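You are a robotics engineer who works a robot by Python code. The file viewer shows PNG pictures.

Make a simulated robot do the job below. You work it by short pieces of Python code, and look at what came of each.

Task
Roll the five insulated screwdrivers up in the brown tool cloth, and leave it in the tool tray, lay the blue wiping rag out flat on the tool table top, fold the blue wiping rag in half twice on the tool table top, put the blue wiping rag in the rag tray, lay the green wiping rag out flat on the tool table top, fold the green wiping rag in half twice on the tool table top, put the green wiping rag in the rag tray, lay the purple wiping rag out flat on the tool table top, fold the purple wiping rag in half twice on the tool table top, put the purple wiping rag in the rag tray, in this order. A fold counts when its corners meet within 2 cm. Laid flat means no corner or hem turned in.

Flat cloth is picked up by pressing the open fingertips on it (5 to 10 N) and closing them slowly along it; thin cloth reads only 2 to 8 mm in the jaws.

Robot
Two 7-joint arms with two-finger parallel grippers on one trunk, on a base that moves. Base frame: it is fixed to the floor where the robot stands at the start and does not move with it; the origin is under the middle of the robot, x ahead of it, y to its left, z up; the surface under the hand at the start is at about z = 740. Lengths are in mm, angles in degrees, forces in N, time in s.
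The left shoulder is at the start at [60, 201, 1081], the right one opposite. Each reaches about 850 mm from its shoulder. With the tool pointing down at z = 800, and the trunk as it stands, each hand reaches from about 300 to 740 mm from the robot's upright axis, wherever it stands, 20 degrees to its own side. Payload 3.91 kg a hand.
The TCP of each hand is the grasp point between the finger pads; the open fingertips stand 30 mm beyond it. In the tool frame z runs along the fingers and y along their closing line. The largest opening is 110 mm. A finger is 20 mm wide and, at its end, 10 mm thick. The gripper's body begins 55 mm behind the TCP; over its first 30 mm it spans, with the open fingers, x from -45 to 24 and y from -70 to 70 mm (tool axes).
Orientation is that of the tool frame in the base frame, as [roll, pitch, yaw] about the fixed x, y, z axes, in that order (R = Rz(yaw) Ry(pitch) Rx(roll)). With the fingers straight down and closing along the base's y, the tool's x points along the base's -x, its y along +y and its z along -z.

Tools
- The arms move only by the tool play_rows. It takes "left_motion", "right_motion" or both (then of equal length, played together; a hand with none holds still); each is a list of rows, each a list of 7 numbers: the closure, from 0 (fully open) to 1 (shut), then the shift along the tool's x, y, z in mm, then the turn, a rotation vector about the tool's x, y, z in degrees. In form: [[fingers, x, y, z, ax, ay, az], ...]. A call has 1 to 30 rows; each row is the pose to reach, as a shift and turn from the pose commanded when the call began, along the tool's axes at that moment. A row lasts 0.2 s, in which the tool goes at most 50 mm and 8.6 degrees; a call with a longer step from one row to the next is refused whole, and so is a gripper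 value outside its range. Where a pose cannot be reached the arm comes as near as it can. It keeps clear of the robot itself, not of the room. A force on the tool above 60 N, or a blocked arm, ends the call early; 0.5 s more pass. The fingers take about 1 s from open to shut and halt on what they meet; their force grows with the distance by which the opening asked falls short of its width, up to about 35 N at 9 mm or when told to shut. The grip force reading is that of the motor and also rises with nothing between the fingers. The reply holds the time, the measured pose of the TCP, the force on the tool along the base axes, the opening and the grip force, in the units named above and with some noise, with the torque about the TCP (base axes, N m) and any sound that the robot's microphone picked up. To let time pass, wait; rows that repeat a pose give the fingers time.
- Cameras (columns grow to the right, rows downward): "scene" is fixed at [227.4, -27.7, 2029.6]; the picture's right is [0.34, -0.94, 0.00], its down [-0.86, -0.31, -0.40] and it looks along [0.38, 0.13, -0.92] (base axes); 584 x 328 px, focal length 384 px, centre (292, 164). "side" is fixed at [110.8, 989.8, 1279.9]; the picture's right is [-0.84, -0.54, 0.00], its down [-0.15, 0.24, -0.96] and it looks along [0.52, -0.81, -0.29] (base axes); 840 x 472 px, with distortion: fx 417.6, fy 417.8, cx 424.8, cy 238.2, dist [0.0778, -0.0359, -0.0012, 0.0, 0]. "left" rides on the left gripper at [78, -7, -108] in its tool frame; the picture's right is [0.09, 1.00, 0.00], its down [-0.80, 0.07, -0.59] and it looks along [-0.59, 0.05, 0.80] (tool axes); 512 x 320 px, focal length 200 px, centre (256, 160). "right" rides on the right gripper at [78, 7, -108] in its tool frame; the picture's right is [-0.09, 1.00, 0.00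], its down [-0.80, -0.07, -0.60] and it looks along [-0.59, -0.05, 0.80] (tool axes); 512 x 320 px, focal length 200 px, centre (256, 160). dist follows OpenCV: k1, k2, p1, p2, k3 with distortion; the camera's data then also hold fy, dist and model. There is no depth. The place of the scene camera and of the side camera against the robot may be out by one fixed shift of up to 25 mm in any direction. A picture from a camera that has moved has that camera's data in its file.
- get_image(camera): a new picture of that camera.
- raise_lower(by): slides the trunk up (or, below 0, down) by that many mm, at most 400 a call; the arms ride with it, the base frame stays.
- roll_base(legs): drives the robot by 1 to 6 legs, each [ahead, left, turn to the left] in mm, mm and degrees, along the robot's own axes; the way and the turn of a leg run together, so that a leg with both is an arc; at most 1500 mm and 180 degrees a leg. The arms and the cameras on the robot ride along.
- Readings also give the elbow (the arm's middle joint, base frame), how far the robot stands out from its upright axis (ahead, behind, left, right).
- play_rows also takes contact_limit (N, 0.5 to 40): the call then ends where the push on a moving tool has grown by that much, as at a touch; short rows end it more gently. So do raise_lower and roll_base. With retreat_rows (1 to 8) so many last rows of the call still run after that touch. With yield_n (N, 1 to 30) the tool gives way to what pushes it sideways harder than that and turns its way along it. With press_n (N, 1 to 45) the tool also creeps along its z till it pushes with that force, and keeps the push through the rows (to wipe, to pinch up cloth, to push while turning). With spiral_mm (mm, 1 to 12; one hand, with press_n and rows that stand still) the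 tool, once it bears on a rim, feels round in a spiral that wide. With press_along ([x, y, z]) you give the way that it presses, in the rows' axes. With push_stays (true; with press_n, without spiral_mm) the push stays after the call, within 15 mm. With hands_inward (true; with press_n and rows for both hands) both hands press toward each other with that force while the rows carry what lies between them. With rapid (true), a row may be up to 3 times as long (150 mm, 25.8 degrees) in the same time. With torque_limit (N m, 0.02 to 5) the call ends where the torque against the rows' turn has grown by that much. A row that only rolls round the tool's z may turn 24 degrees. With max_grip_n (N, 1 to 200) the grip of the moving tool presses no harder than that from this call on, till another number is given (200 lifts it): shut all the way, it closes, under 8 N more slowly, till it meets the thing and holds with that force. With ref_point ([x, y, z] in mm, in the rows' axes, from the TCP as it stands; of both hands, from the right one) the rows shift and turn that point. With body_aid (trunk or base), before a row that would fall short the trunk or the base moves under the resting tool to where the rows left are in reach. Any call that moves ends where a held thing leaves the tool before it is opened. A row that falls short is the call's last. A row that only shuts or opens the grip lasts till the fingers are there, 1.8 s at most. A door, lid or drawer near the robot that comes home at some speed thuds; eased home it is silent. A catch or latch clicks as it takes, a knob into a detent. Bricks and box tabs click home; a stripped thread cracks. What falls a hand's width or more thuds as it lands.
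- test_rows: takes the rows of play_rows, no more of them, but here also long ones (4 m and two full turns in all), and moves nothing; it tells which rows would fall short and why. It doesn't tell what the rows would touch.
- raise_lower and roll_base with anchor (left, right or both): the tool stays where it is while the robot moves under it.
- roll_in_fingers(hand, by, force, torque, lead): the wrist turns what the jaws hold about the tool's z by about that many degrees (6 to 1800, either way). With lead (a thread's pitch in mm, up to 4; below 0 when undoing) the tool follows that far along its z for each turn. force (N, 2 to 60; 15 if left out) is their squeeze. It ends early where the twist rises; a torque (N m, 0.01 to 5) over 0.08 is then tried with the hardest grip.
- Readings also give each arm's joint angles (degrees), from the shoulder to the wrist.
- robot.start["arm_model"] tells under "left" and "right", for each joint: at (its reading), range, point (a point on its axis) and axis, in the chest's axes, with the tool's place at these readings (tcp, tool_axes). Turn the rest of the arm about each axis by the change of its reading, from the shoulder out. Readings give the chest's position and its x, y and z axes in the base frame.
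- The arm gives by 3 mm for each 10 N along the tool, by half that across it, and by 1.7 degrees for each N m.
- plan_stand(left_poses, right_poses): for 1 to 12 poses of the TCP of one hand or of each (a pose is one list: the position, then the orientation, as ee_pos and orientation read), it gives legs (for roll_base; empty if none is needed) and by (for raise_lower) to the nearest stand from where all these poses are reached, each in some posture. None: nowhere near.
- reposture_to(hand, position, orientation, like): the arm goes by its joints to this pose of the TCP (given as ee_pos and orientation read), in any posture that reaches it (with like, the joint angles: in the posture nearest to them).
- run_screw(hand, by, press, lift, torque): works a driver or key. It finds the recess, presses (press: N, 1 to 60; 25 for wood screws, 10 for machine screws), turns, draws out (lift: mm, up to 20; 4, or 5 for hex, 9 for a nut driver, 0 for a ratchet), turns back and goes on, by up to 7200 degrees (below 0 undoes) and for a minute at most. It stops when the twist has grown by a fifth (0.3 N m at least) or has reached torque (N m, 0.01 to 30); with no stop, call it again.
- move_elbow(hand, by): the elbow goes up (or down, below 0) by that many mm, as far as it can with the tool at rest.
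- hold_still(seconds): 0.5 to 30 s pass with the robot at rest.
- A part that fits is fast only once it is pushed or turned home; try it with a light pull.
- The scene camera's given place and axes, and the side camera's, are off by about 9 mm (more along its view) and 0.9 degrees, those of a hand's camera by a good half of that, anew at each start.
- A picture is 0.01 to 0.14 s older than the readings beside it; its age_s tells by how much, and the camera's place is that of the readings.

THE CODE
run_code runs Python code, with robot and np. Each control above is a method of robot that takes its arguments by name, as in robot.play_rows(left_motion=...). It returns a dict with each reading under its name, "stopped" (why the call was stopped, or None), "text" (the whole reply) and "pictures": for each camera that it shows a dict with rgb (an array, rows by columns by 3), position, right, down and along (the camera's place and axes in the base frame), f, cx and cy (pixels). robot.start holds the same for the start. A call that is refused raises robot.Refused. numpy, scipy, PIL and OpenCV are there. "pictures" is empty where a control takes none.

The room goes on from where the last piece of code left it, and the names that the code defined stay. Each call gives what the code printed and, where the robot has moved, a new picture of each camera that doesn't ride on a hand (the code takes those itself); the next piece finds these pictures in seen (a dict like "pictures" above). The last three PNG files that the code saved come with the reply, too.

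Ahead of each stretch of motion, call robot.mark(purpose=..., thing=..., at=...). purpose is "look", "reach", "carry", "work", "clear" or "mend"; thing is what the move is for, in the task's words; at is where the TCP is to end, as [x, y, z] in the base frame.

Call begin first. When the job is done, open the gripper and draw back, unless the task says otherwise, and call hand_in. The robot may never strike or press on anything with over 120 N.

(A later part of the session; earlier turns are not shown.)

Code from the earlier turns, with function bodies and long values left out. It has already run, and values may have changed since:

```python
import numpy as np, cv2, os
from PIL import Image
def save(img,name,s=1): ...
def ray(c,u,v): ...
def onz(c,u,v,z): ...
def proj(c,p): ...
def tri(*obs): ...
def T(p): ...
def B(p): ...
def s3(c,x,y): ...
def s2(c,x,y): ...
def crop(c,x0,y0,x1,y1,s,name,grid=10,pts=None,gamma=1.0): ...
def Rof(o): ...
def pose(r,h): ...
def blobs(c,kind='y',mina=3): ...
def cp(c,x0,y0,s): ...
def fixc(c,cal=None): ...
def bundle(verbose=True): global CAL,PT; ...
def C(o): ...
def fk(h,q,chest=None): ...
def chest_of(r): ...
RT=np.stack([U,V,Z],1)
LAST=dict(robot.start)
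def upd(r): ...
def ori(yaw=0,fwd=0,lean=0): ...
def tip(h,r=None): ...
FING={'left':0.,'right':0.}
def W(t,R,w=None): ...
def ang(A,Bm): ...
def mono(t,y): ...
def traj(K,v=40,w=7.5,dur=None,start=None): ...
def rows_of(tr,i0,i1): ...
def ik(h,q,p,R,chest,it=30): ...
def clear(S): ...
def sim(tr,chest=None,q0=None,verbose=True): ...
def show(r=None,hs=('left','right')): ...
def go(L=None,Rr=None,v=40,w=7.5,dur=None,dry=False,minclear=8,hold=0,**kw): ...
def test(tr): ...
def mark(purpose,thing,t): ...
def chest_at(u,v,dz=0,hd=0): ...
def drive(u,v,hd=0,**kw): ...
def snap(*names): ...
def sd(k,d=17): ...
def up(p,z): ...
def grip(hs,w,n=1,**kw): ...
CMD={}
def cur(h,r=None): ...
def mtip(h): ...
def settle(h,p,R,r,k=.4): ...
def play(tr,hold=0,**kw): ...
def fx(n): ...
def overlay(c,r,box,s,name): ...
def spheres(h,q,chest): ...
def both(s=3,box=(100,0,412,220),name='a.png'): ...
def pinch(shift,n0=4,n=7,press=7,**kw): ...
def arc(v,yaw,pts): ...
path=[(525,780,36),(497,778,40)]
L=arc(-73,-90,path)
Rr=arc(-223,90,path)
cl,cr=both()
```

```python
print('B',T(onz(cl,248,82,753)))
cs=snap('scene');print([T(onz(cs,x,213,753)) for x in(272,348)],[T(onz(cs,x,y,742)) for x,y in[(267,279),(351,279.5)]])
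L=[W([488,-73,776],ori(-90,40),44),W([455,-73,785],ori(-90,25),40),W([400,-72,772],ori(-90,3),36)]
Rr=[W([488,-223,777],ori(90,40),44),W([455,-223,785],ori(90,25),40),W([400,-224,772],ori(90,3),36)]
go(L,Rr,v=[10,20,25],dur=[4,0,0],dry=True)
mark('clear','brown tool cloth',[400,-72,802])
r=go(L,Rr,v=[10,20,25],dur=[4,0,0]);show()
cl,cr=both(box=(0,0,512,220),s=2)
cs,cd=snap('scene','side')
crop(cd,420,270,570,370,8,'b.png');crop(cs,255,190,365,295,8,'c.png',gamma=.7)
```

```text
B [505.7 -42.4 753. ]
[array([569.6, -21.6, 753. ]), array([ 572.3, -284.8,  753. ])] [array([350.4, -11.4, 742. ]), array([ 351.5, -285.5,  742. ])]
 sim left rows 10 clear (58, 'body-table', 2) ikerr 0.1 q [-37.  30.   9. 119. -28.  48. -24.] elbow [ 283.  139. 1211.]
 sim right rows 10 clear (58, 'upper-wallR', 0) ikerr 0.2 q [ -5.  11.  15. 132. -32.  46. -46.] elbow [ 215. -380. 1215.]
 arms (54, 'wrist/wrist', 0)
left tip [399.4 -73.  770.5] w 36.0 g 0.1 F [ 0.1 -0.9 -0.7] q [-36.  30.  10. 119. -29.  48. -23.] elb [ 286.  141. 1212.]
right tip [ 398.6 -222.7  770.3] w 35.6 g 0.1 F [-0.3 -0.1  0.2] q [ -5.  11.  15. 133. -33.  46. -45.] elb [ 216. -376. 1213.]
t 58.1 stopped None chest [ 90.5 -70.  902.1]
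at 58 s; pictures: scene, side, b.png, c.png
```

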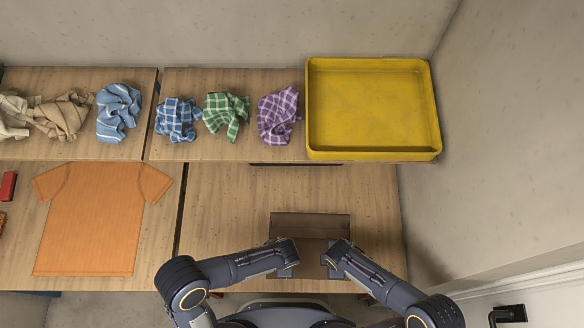

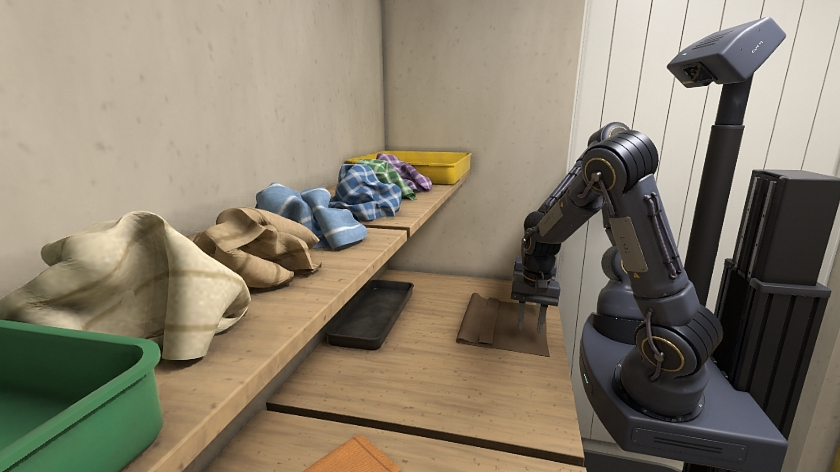

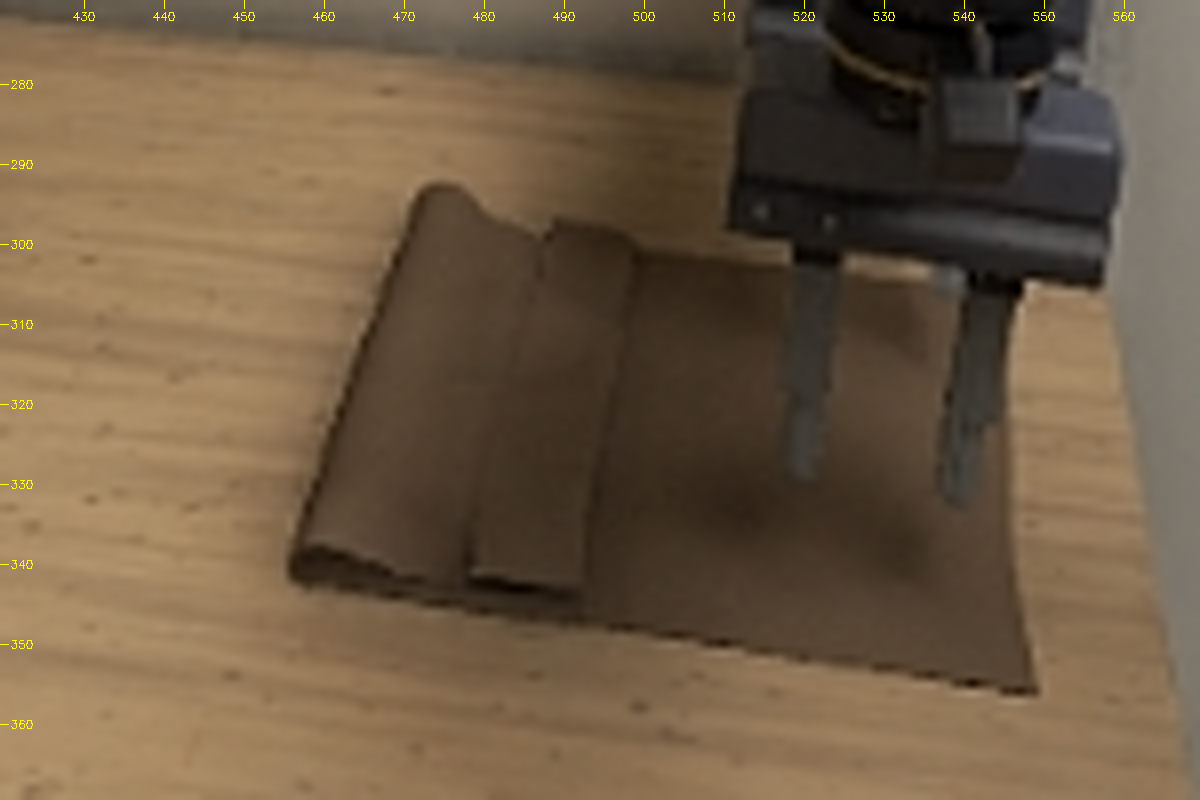

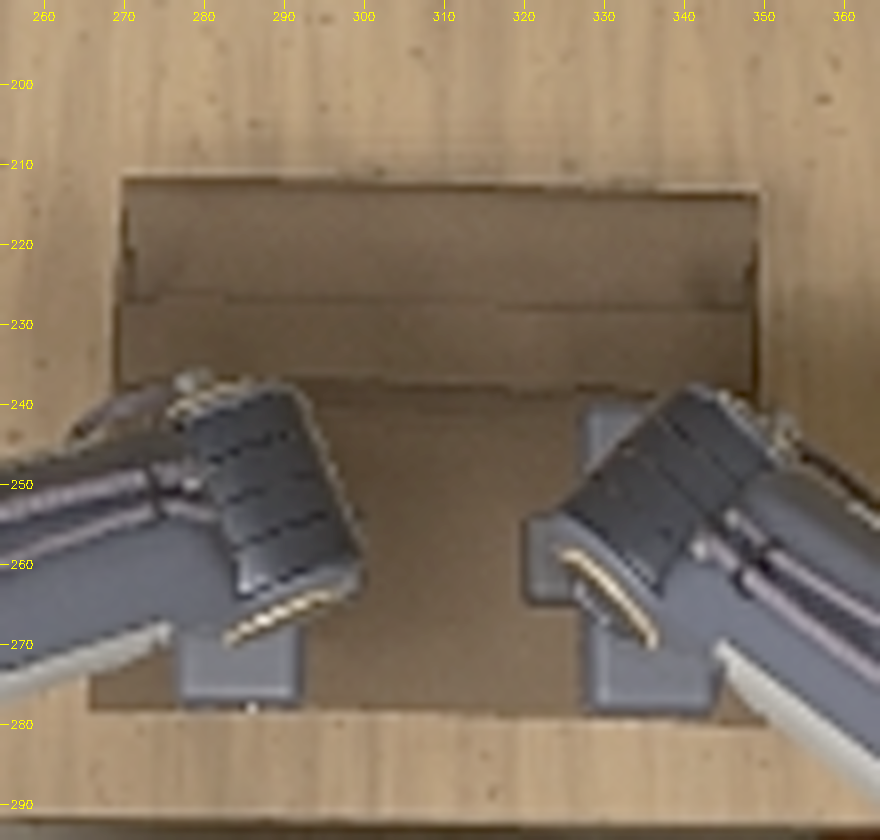

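```python
print([T(onz(cs,x,y,742)) for x,y in[(265.3,277.8),(300,278.2),(326,278.7),(350,279.5)]])
hl=np.array([371,-72,745.]);hr=np.array([371,-224,745.])
L=[W(up(hl,9),ori(-90),29),W(hl,ori(-90),29)];Rr=[W(up(hr,9),ori(90),29),W(hr,ori(90),29)]
mark('reach','brown tool cloth',up(hl,30))
r=go(L,Rr,v=[25,12]);show()
cl,cr=both()
```

```text
[array([354.1,  -5.7, 742. ]), array([ 354., -119.,  742.]), array([ 353.2, -203.9,  742. ]), array([ 351.5, -282.2,  742. ])]
left tip [372.  -73.2 745.4] w 33.4 g 0.0 F [-0.7  0.2 -0.3] q [-36.  33.  10. 122. -28.  44. -21.] elb [ 298.  129. 1204.]
right tip [ 370.5 -225.1  743.7] w 29.3 g 0.0 F [-0.   0.2 -0.5] q [ -5.  14.  14. 138. -35.  42. -42.] elb [ 228. -378. 1210.]
t 60.0 stopped None chest [ 90.4 -69.9 902.1]
at 60 s; pictures: scene, side, a.png
```

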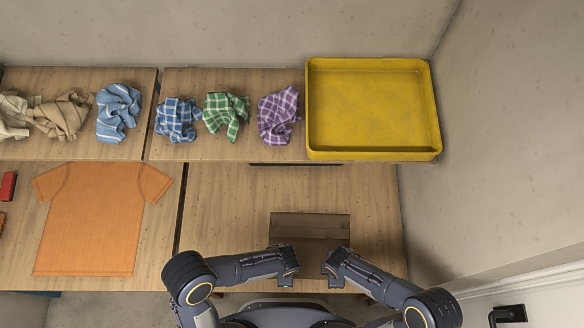

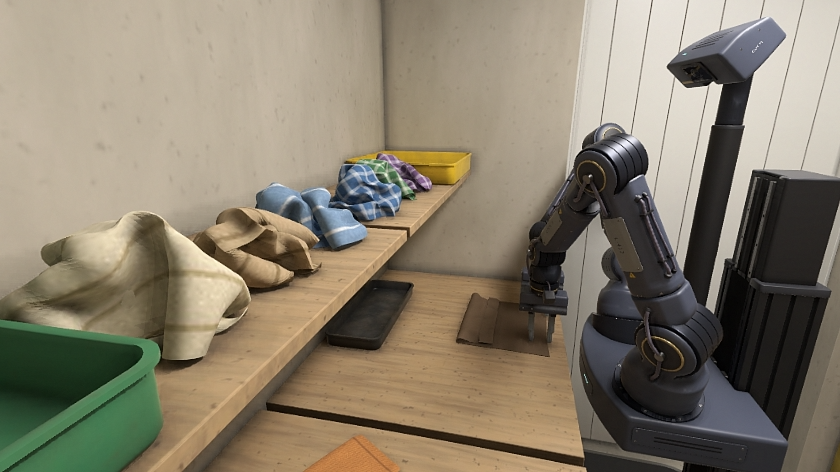

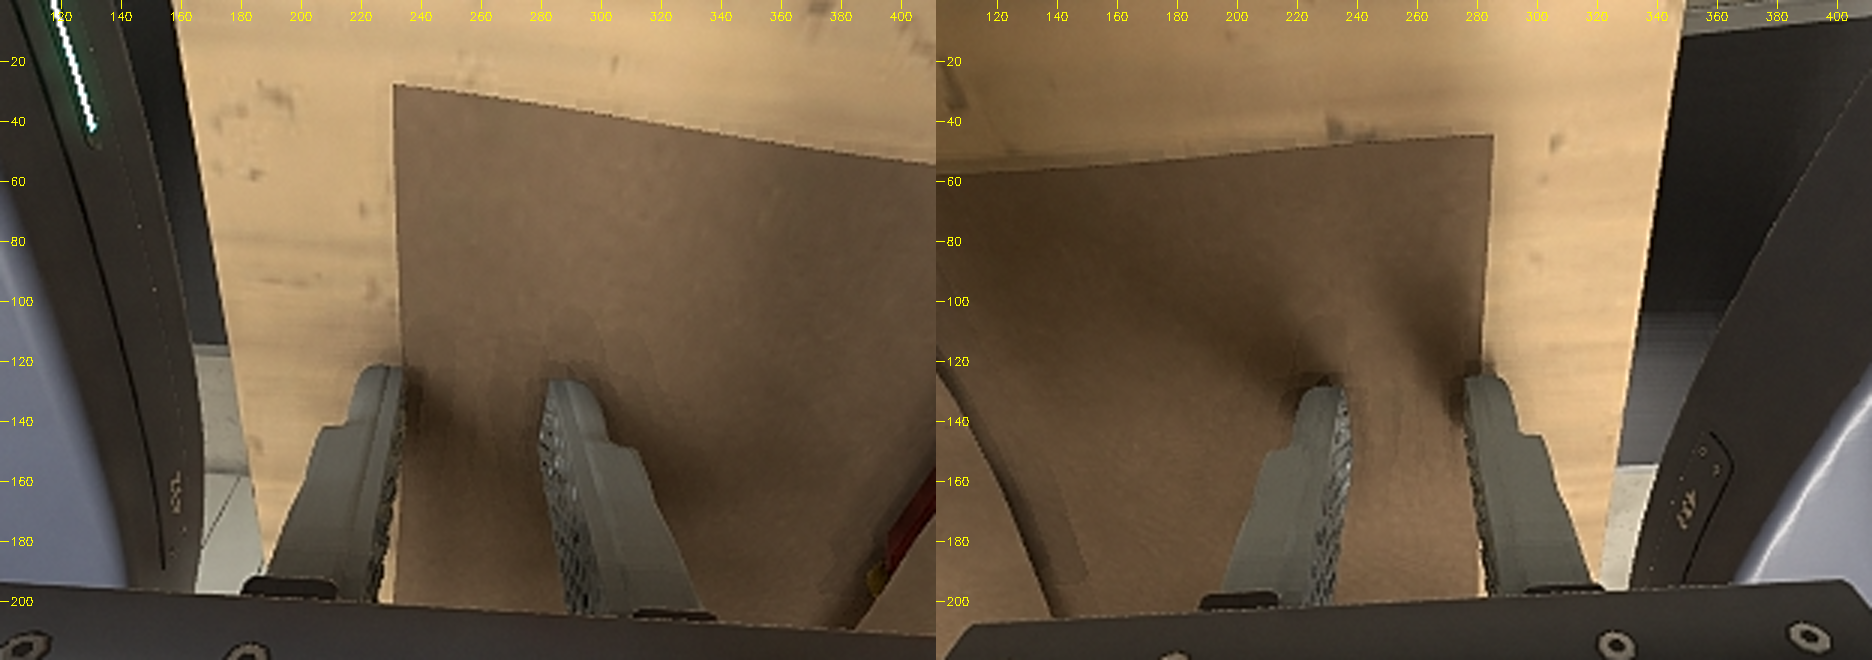

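```python
def pinch(shift,n0=4,n=7,press=7,pre=None,**kw):
    a={}
    for h,s in shift.items():
        p,R=cur(h);d=R.T@np.array(s,float);f0=FING[h];d0=R.T@np.array((pre or {}).get(h,[0,0,0]),float)
        rows=[[f0,*[float(x) for x in d0],0,0,0]]*n0+[[float(f0+(1-f0)*k/n),*[float(x) for x in d0+d*k/n],0,0,0] for k in range(1,n+1)]
        rows+=[rows[-1]]
        a[h+'_motion']=rows
    r=upd(robot.play_rows(press_n=press,**a,**kw))
    for h in shift: FING[h]=1.;CMD[h]=cur(h,r)
    extra=[l for l in r['text'].split('\n') if not any(l.startswith(s) for s in('left_','right_','time','trunk','robot x','stands','chest','left joints','right joints'))]
    if extra: print(extra)
    return r
mark('work','brown tool cloth',[384,-72,770])
r=pinch({'left':[12,0,0],'right':[12,0,0]},n0=5,n=6,pre={'left':[2,0,0],'right':[1,0,0]});show()
cl,cr=both()
```

```text
left tip [387.1 -72.2 741. ] w 2.1 g 35.2 F [-0.9 -0.3  6.3] q [-35.  34.  10. 121. -29.  44. -23.] elb [ 303.  129. 1202.]
right tip [ 382.8 -226.2  741.5] w 2.2 g 34.9 F [-3.5  0.7  8.3] q [ -4.  16.  13. 135. -36.  42. -43.] elb [ 244. -376. 1208.]
t 62.6 stopped None chest [ 90.1 -69.8 902.1]
at 63 s; pictures: scene, side, a.png
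```

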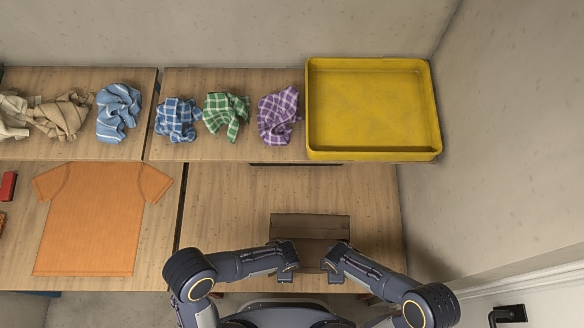

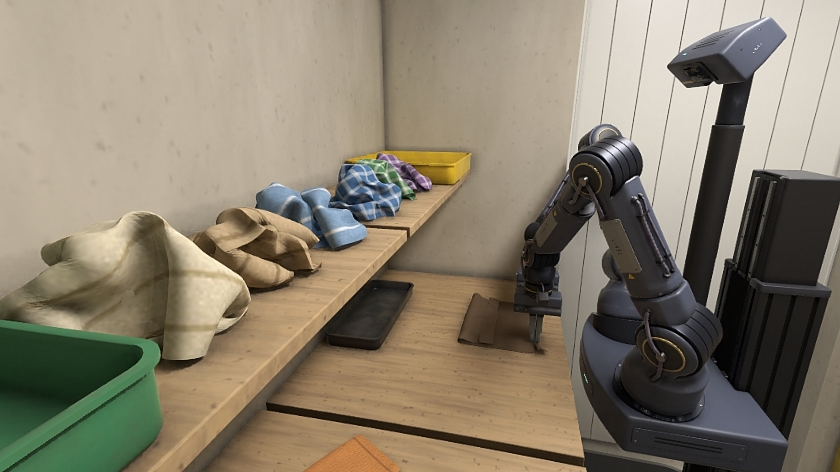

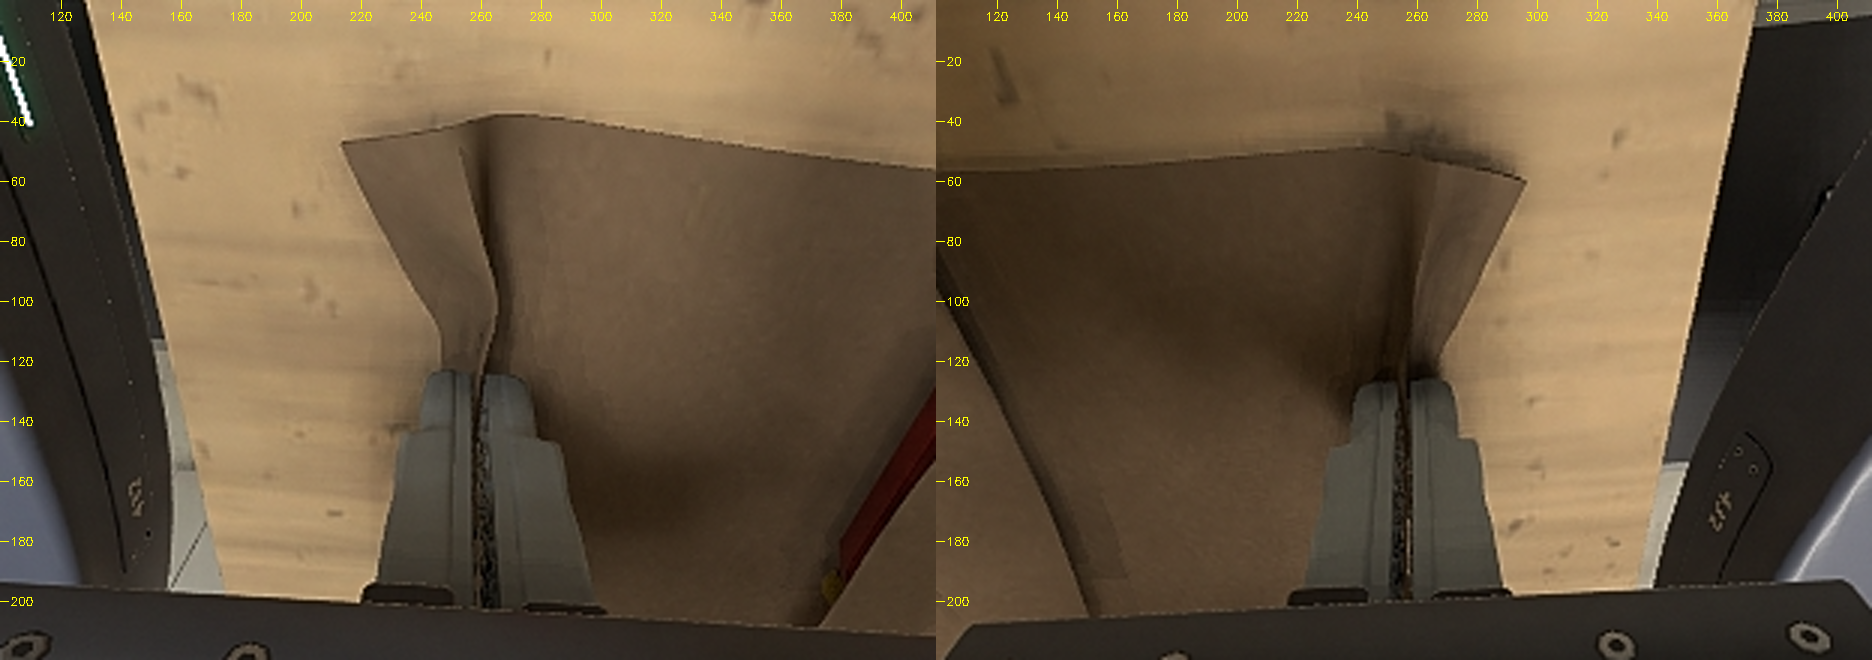

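```python
path=[(398,775,0),(440,808,0),(500,818,0),(552,797,-4),(584,766,-10)]
L=arc(-72.5,-90,path);Rr=arc(-225.5,90,path)
go(L,Rr,v=18,dry=True)
mark('work','brown tool cloth',[589,-72,796])
r=go(L,Rr,v=18);show()
cl,cr=both()
cs,cd=snap('scene','side')
crop(cd,420,270,570,370,8,'b.png');crop(cs,255,190,365,295,8,'c.png',gamma=.7)
```

```text
sim left rows 16 clear (31, 'wrist-shelf', 13) ikerr 0.2 q [-20.  54.  10.  72. -22.  75. -52.] elbow [ 406.  113. 1119.]
 sim right rows 16 clear (31, 'wrist-shelf', 13) ikerr 0.3 q [ -1.  42.  13.  83. -27.  72. -64.] elbow [ 377. -354. 1138.]
 arms (57, 'wrist/wrist', 2)
left tip [583.6 -74.2 762.6] w 2.1 g 34.7 F [-1.4 -0.4  0.3] q [-20.  55.  10.  72. -22.  75. -52.] elb [ 408.  111. 1117.]
right tip [ 584.7 -226.7  765.9] w 2.2 g 35.6 F [ 0.1 -0.   0.4] q [ -0.  42.  12.  83. -27.  72. -65.] elb [ 379. -355. 1140.]
t 66.8 stopped None chest [ 90.4 -69.8 902.8]
at 67 s; pictures: scene, side, a.png, b.png, c.png
```

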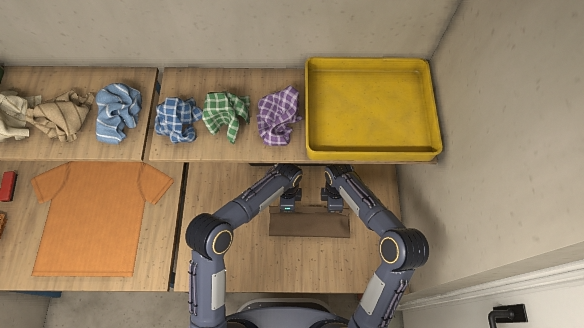

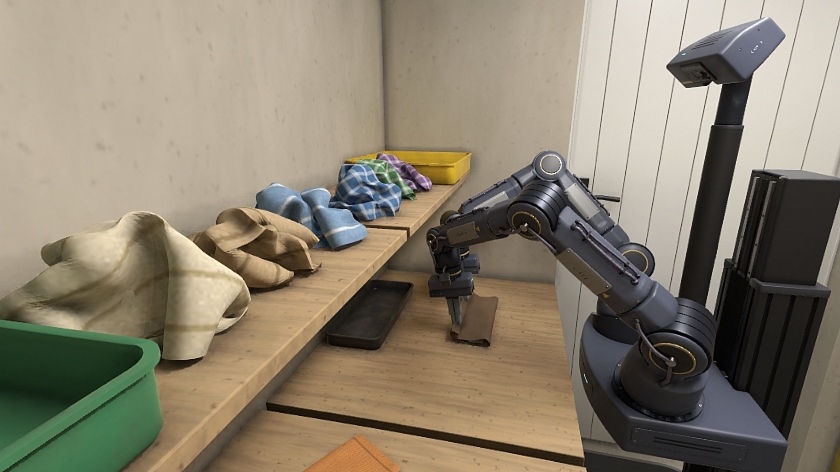

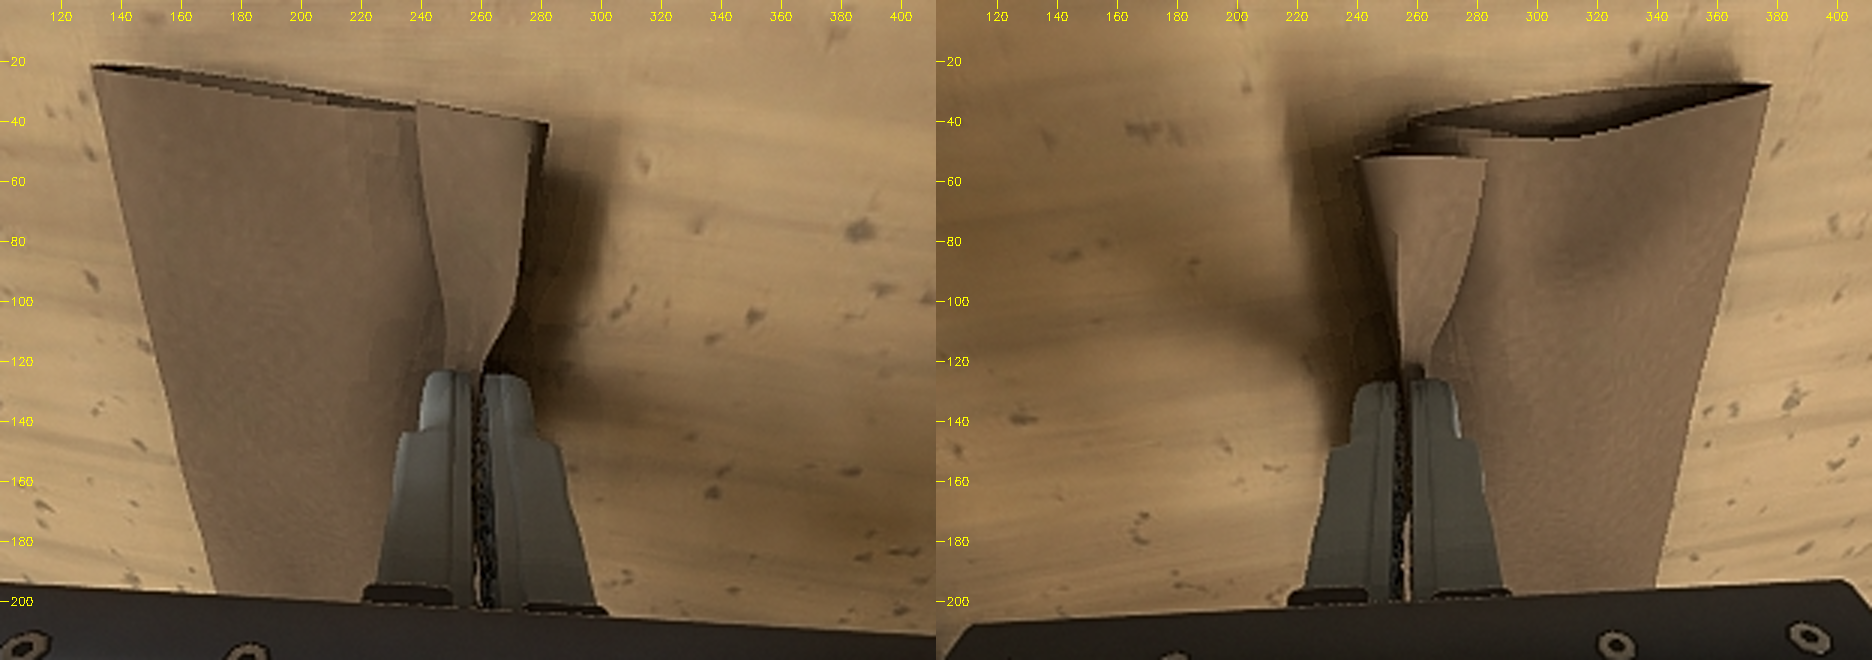

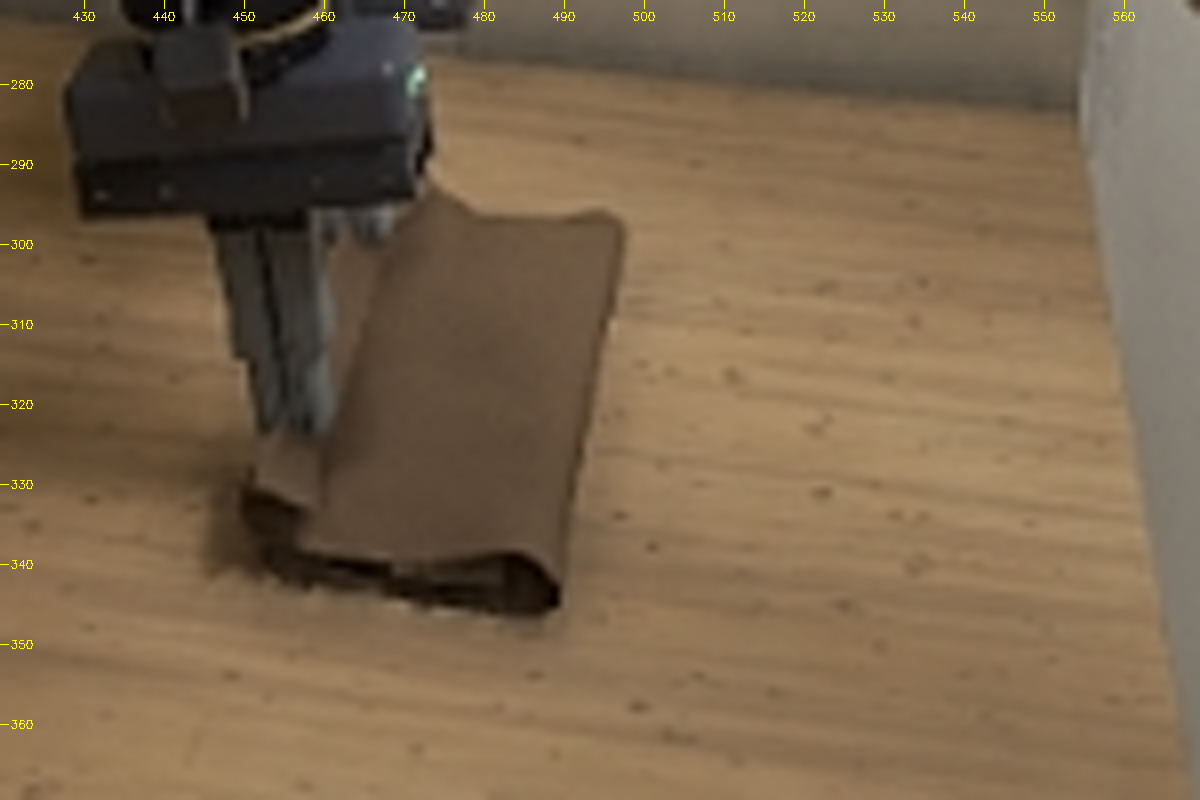

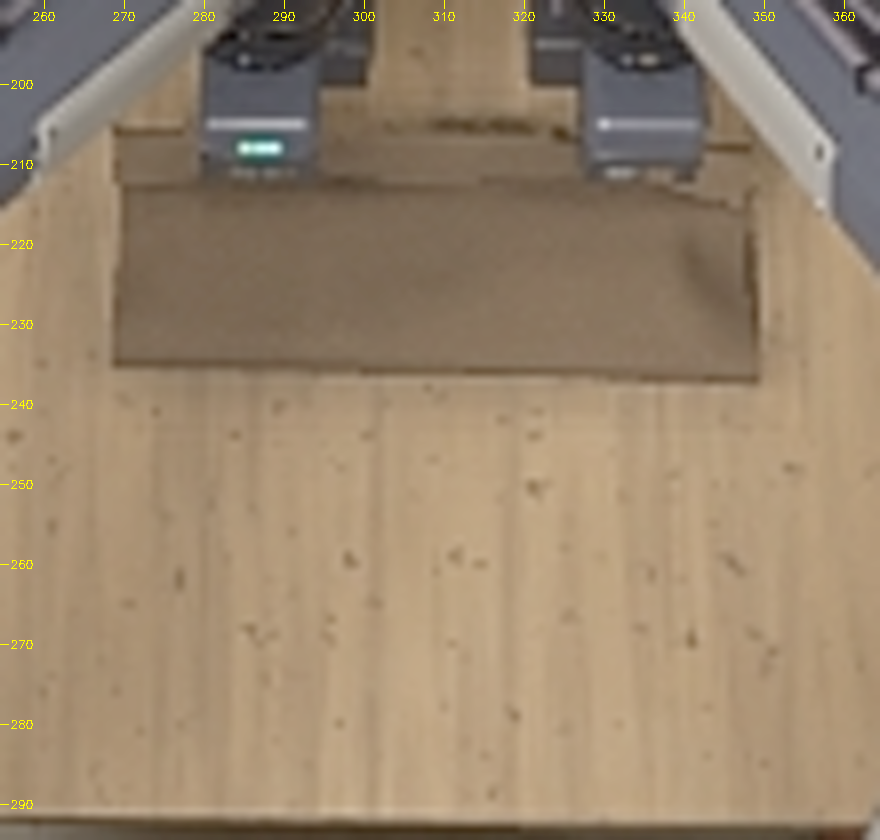

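```python
path=[(612,769,-8),(642,766,-5)]
L=arc(-73,-90,path);Rr=arc(-226,90,path)
go(L,Rr,v=9,dry=True)
mark('work','brown tool cloth',[645,-73,796])
r=go(L,Rr,v=9);show()
cl,cr=both(box=(50,0,462,220),s=2.3)
cs,cd=snap('scene','side')
crop(cd,400,270,550,370,8,'b.png');crop(cs,255,170,365,275,8,'c.png',gamma=.7)
```

```text
sim left rows 8 clear (26, 'fore-shelf', 6) ikerr 0.1 q [-20.  59.   9.  60. -24.  76. -55.] elbow [ 422.  101. 1098.]
 sim right rows 8 clear (23, 'fore-shelf', 8) ikerr 0.1 q [ -1.  47.  12.  73. -29.  72. -67.] elbow [ 399. -343. 1120.]
 arms (57, 'wrist/wrist', 1)
left tip [640.6 -71.7 766.4] w 2.1 g 35.2 F [ 0.1  0.3 -0.7] q [-20.  59.   9.  61. -25.  76. -55.] elb [ 423.  101. 1100.]
right tip [ 641.8 -225.3  762.5] w 2.2 g 34.8 F [0.7 0.3 0.1] q [ -1.  47.  12.  73. -29.  72. -66.] elb [ 399. -345. 1119.]
t 69.4 stopped None chest [ 90.6 -69.8 902.8]
at 69 s; pictures: scene, side, a.png, b.png, c.png
```

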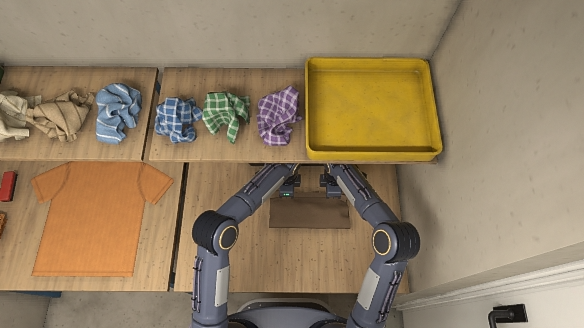

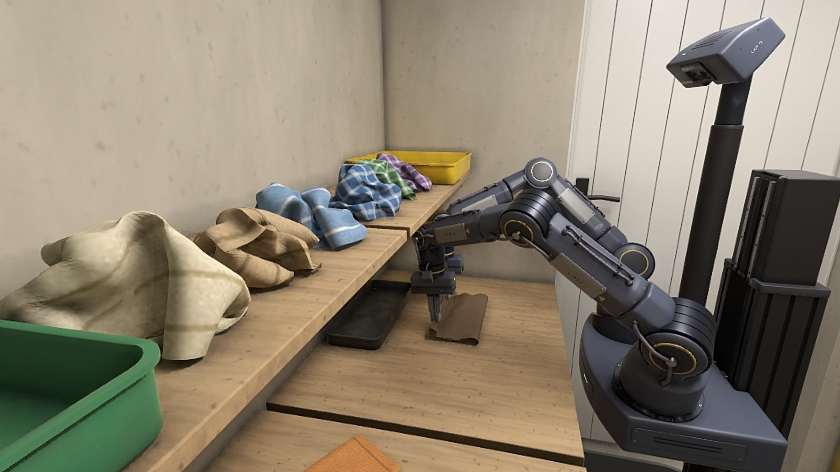

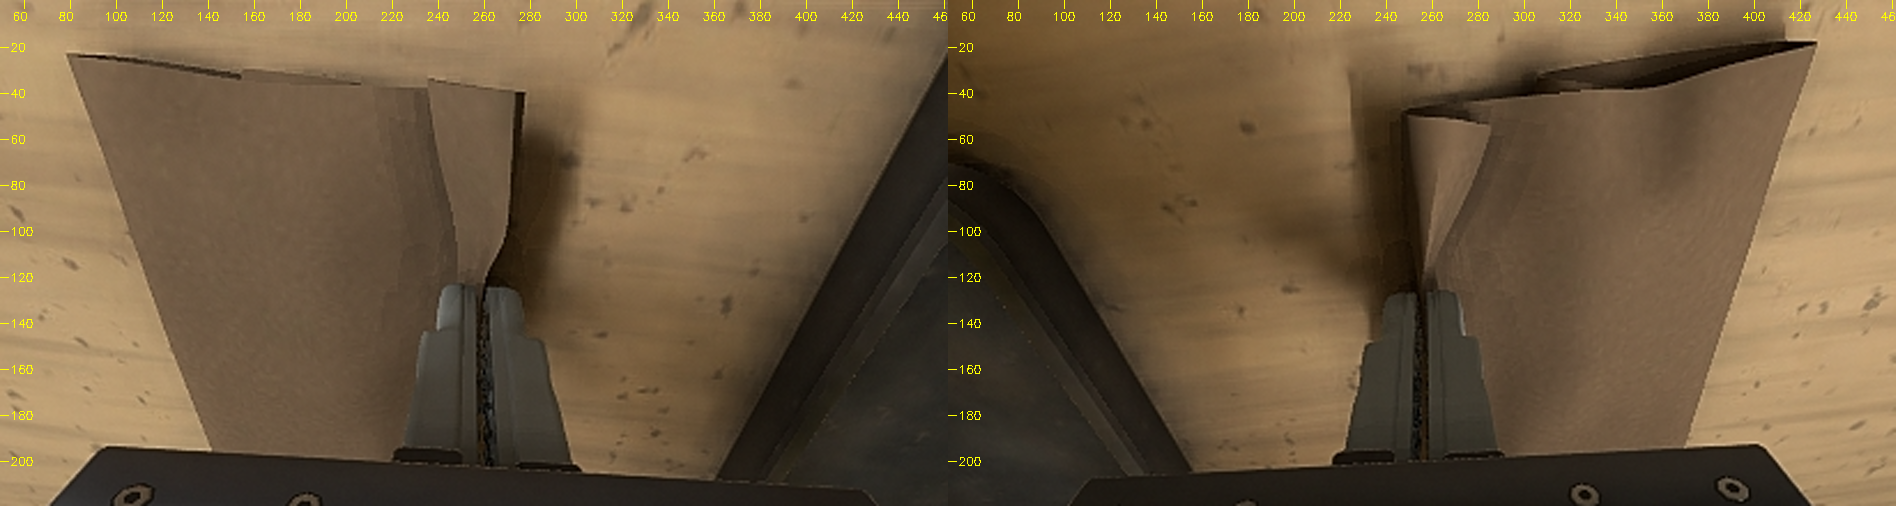

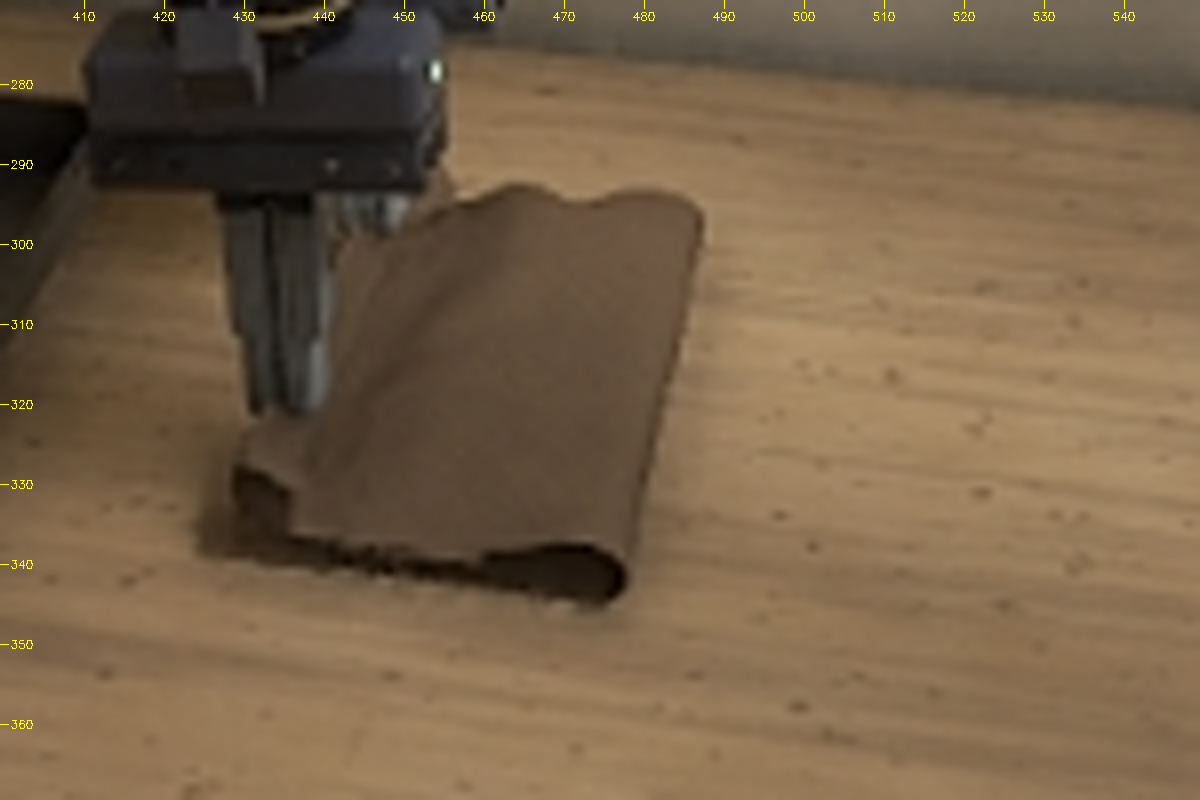

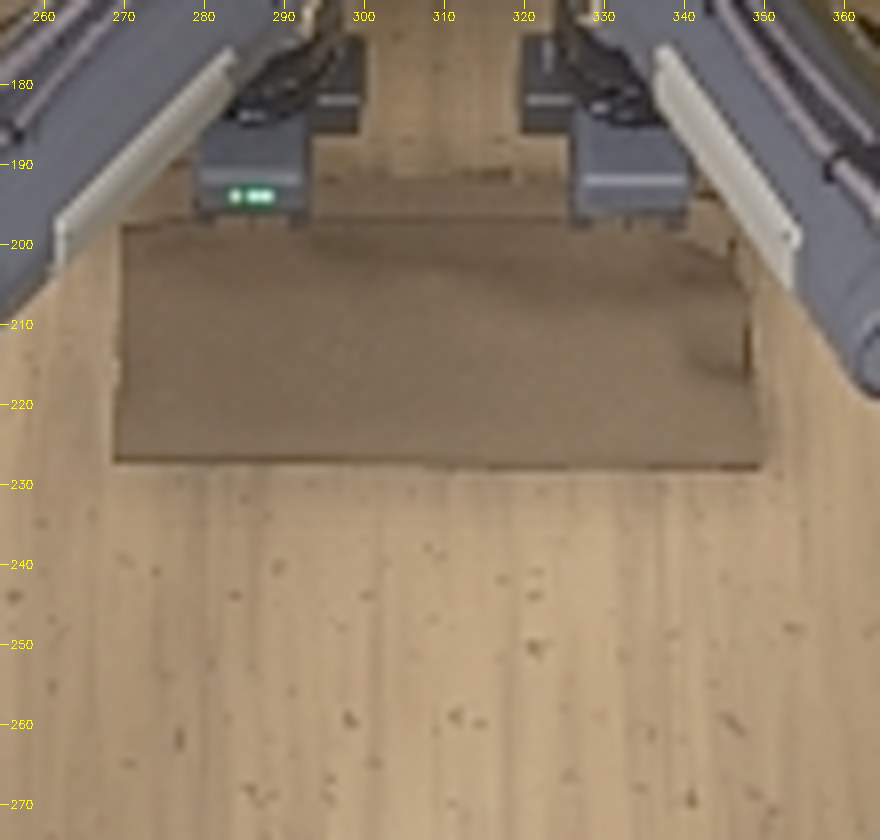

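```python
L=[W([642,-73,772],ori(-90,-5),55),W([615,-76,795],ori(-90,0),100),W([570,-78,785],ori(-90,0),110)]
Rr=[W([642,-226,772],ori(90,-5),55),W([615,-222,795],ori(90,0),100),W([565,-218,785],ori(90,0),110)]
go(L,Rr,v=[10,20,20],dur=[3.5,0,0],dry=True)
mark('clear','brown tool cloth',[570,-78,815])
r=go(L,Rr,v=[10,20,20],dur=[3.5,0,0]);show()
cl,cr=both(box=(50,0,462,220),s=2.3)
cs,cd=snap('scene','side')
crop(cd,400,270,550,370,8,'b.png');crop(cs,255,170,365,275,8,'c.png',gamma=.7)
```

```text
sim left rows 9 clear (15, 'fore-shelf', 5) ikerr 0.1 q [-24.  46.   9.  83. -26.  64. -45.] elbow [ 371.  120. 1156.]
 sim right rows 9 clear (15, 'fore-shelf', 5) ikerr 0.1 q [ -3.  32.  12.  96. -30.  61. -59.] elbow [ 333. -359. 1173.]
 arms (44, 'wrist/wrist', 9)
left tip [568.6 -78.3 785. ] w 110.1 g 0.0 F [-0.3 -0.2 -0.3] q [-24.  46.   9.  84. -26.  64. -45.] elb [ 369.  120. 1154.]
right tip [ 565.8 -216.8  783.8] w 110.1 g 0.1 F [0.2 0.2 0.9] q [ -3.  33.  12.  96. -30.  60. -58.] elb [ 335. -356. 1171.]
t 72.0 stopped None chest [ 90.2 -69.9 902.8]
at 72 s; pictures: scene, side, a.png, b.png, c.png
```

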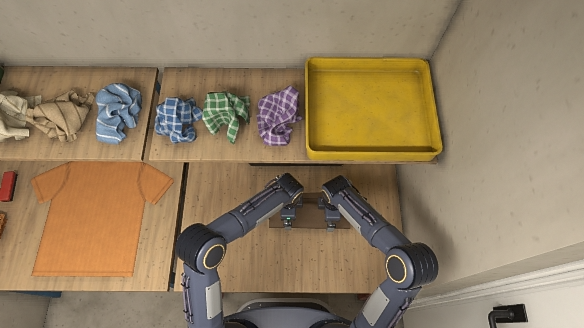

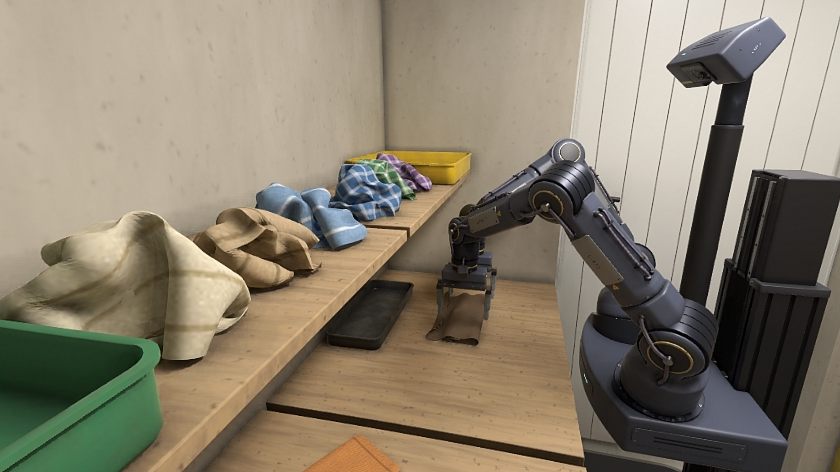

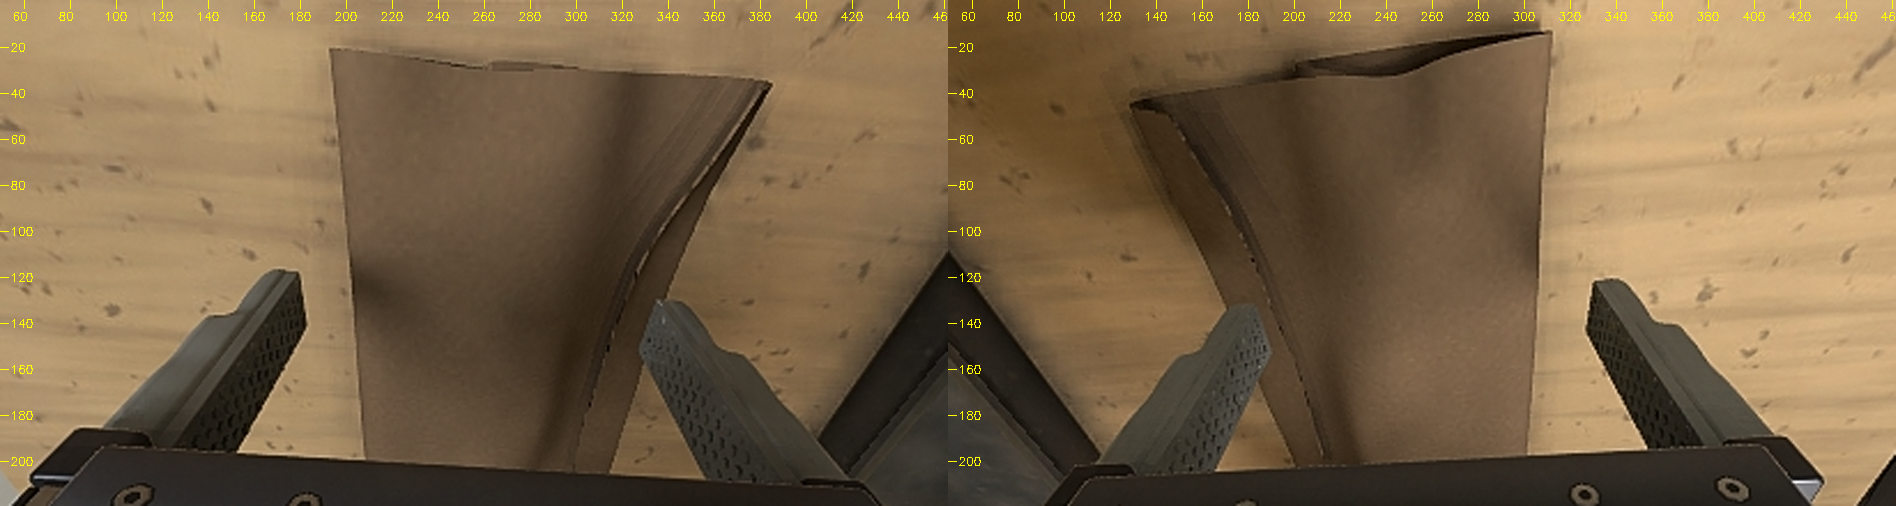

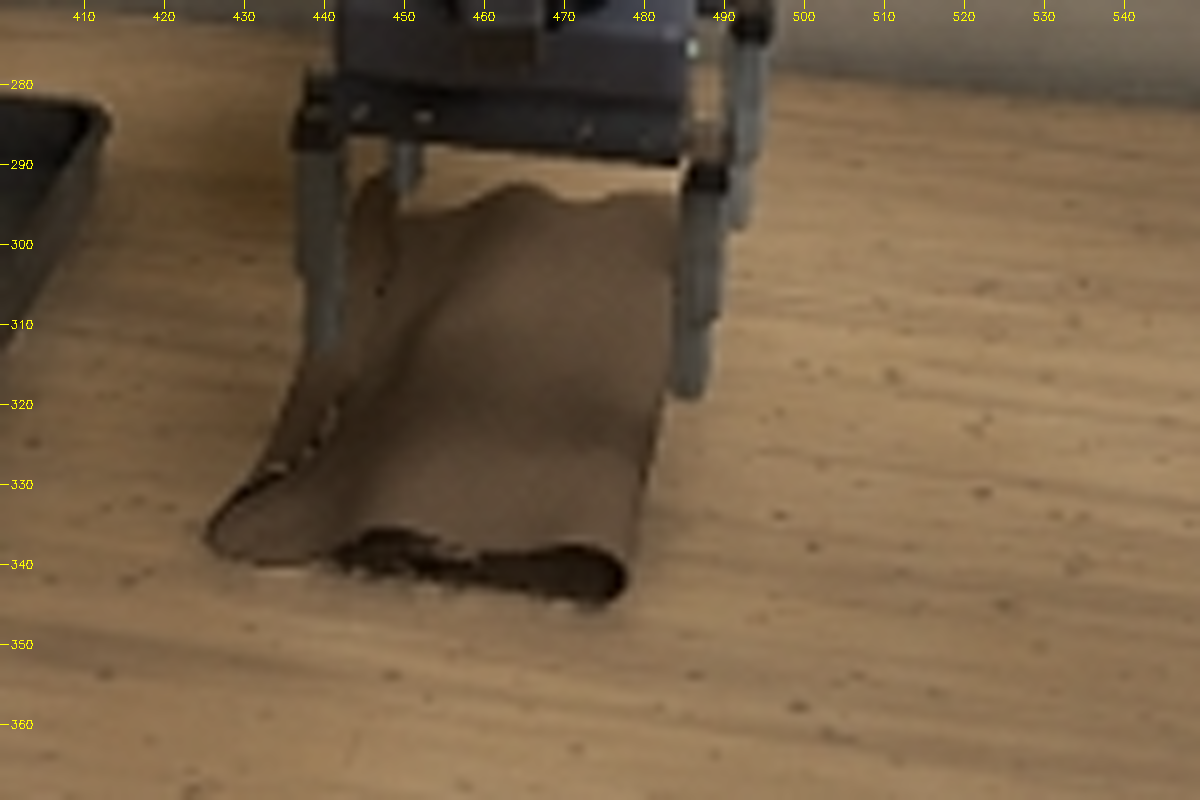

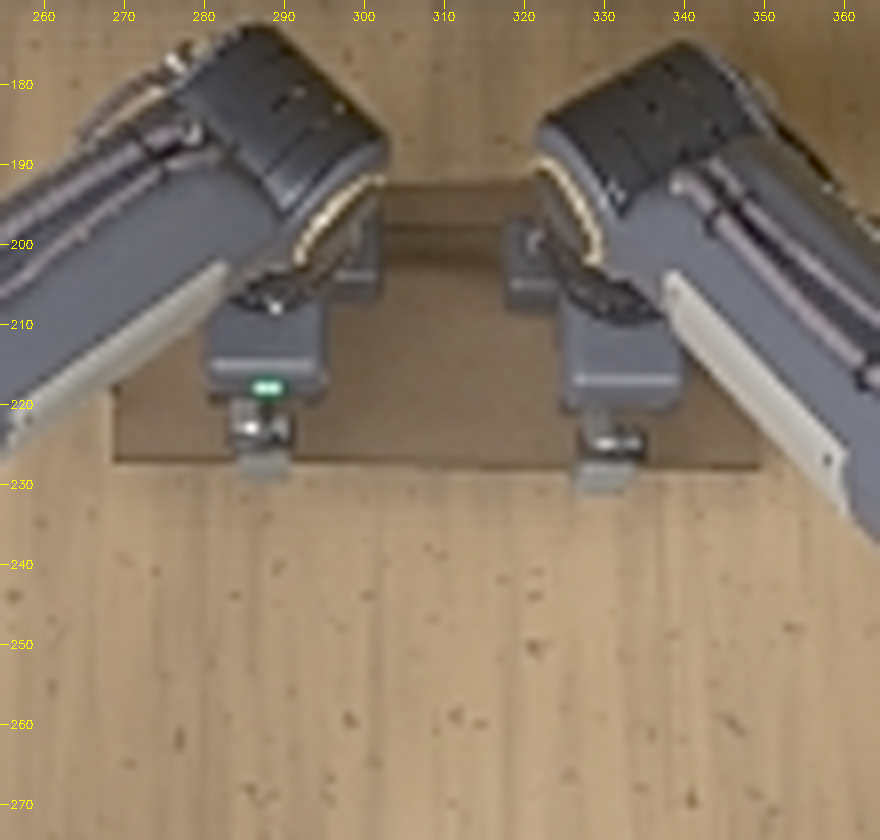

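```python
a=crop(cl,180,0,400,210,4,None,grid=10,gamma=.8);b=crop(cr,110,0,330,210,4,None,grid=10,gamma=.8)
def st(im):
    g=im.astype(float);lo,hi=np.percentile(g,1),np.percentile(g,80);return np.clip((g-lo)/(hi-lo)*255,0,255).astype(np.uint8)
a=st(a);b=st(b)
for im,c,x0,v in((a,cl,180,-78),(b,cr,110,-217)):
    for u in range(510,660,10):
        q=proj(c,B([u,v,756]))[0];cv2.circle(im,(int((q[0]-x0+.5)*4),int((q[1]+.5)*4)),3,(0,255,255) if u%50 else (255,0,0),-1)
Image.fromarray(np.hstack([a,b])).save('a.png')
for st_ in [(90,-70,-180),(130,-70,-180)]:
    ch=chest_at(*st_);print(st_)
    for fw in(25,35,45):
      for h,t,R in [('left',[825,-40,760],ori(-90,fw)),('right',[825,-180,760],ori(90,fw)),('left',[760,-40,815],ori(-90,fw)),('right',[760,-180,815],ori(90,fw))]:
        p,R,_=W(t,R);q,e=ik(h,LAST[h+'_joint angles'],B(p),RT@R,ch,100);print(' ',fw,h,t,round(e),q.round(),clear([s for s in spheres(h,q,ch) if s[2] not in('body','cam')]))
```

```text
(90, -70, -180)
  25 left [825, -40, 760] 0 [-16.  68.   4.  44. -37.  54. -59.] (43, 'fore-shelf')
  25 right [825, -180, 760] 0 [ -7.  62.   9.  52. -41.  50. -62.] (38, 'fore-shelf')
  25 left [760, -40, 815] 0 [-20.  53.   3.  64. -38.  51. -51.] (3, 'fore-shelf')
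  25 right [760, -180, 815] 0 [ -9.  47.   9.  70. -42.  49. -56.] (2, 'fore-shelf')
  35 left [825, -40, 760] 0 [-19.  63.  -2.  59. -45.  37. -46.] (47, 'fore-shelf')
  35 right [825, -180, 760] 0 [ -9.  57.   4.  65. -50.  34. -50.] (44, 'fore-shelf')
  35 left [760, -40, 815] 0 [-25.  49.  -4.  76. -47.  37. -39.] (27, 'fore-shelf')
  35 right [760, -180, 815] 0 [-13.  43.   3.  81. -52.  34. -43.] (27, 'fore-shelf')
  45 left [825, -40, 760] 0 [-27.  62. -15.  69. -56.  21. -26.] (64, 'fore-shelf')
  45 right [825, -180, 760] 0 [-17.  56. -12.  75. -63.  16. -27.] (60, 'fore-shelf')
  45 left [760, -40, 815] 0 [-34.  49. -17.  85. -61.  22. -18.] (58, 'fore-shelf')
  45 right [760, -180, 815] 0 [-23.  42. -12.  90. -70.  19. -19.] (57, 'fore-shelf')
(130, -70, -180)
  25 left [825, -40, 760] 0 [-18.  61.   2.  59. -39.  47. -52.] (18, 'fore-shelf')
  25 right [825, -180, 760] 0 [ -8.  55.   8.  66. -43.  45. -56.] (16, 'fore-shelf')
  25 left [760, -40, 815] 0 [-22.  47.   2.  75. -40.  48. -46.] (-4, 'fore-shelf')
  25 right [760, -180, 815] 0 [-10.  41.   8.  81. -44.  46. -51.] (-5, 'fore-shelf')
  35 left [825, -40, 760] 0 [-23.  57.  -6.  71. -48.  32. -38.] (29, 'fore-shelf')
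  35 right [825, -180, 760] 0 [-12.  51.  -0.  77. -53.  29. -42.] (28, 'fore-shelf')
  35 left [760, -40, 815] 0 [-28.  45.  -6.  86. -51.  34. -32.] (20, 'fore-shelf')
  35 right [760, -180, 815] 0 [-15.  38.   1.  91. -56.  31. -36.] (20, 'fore-shelf')
  45 left [825, -40, 760] 0 [-34.  58. -23.  80. -61.  16. -15.] (51, 'fore-shelf')
  45 right [825, -180, 760] 0 [-26.  52. -22.  86. -71.  10. -13.] (46, 'fore-shelf')
  45 left [760, -40, 815] 0 [-40.  45. -22.  94. -68.  20.  -8.] (52, 'fore-shelf')
  45 right [760, -180, 815] 0 [-28.  38. -17. 100. -80.  17.  -6.] (51, 'fore-shelf')
at 72 s; pictures: a.png
```

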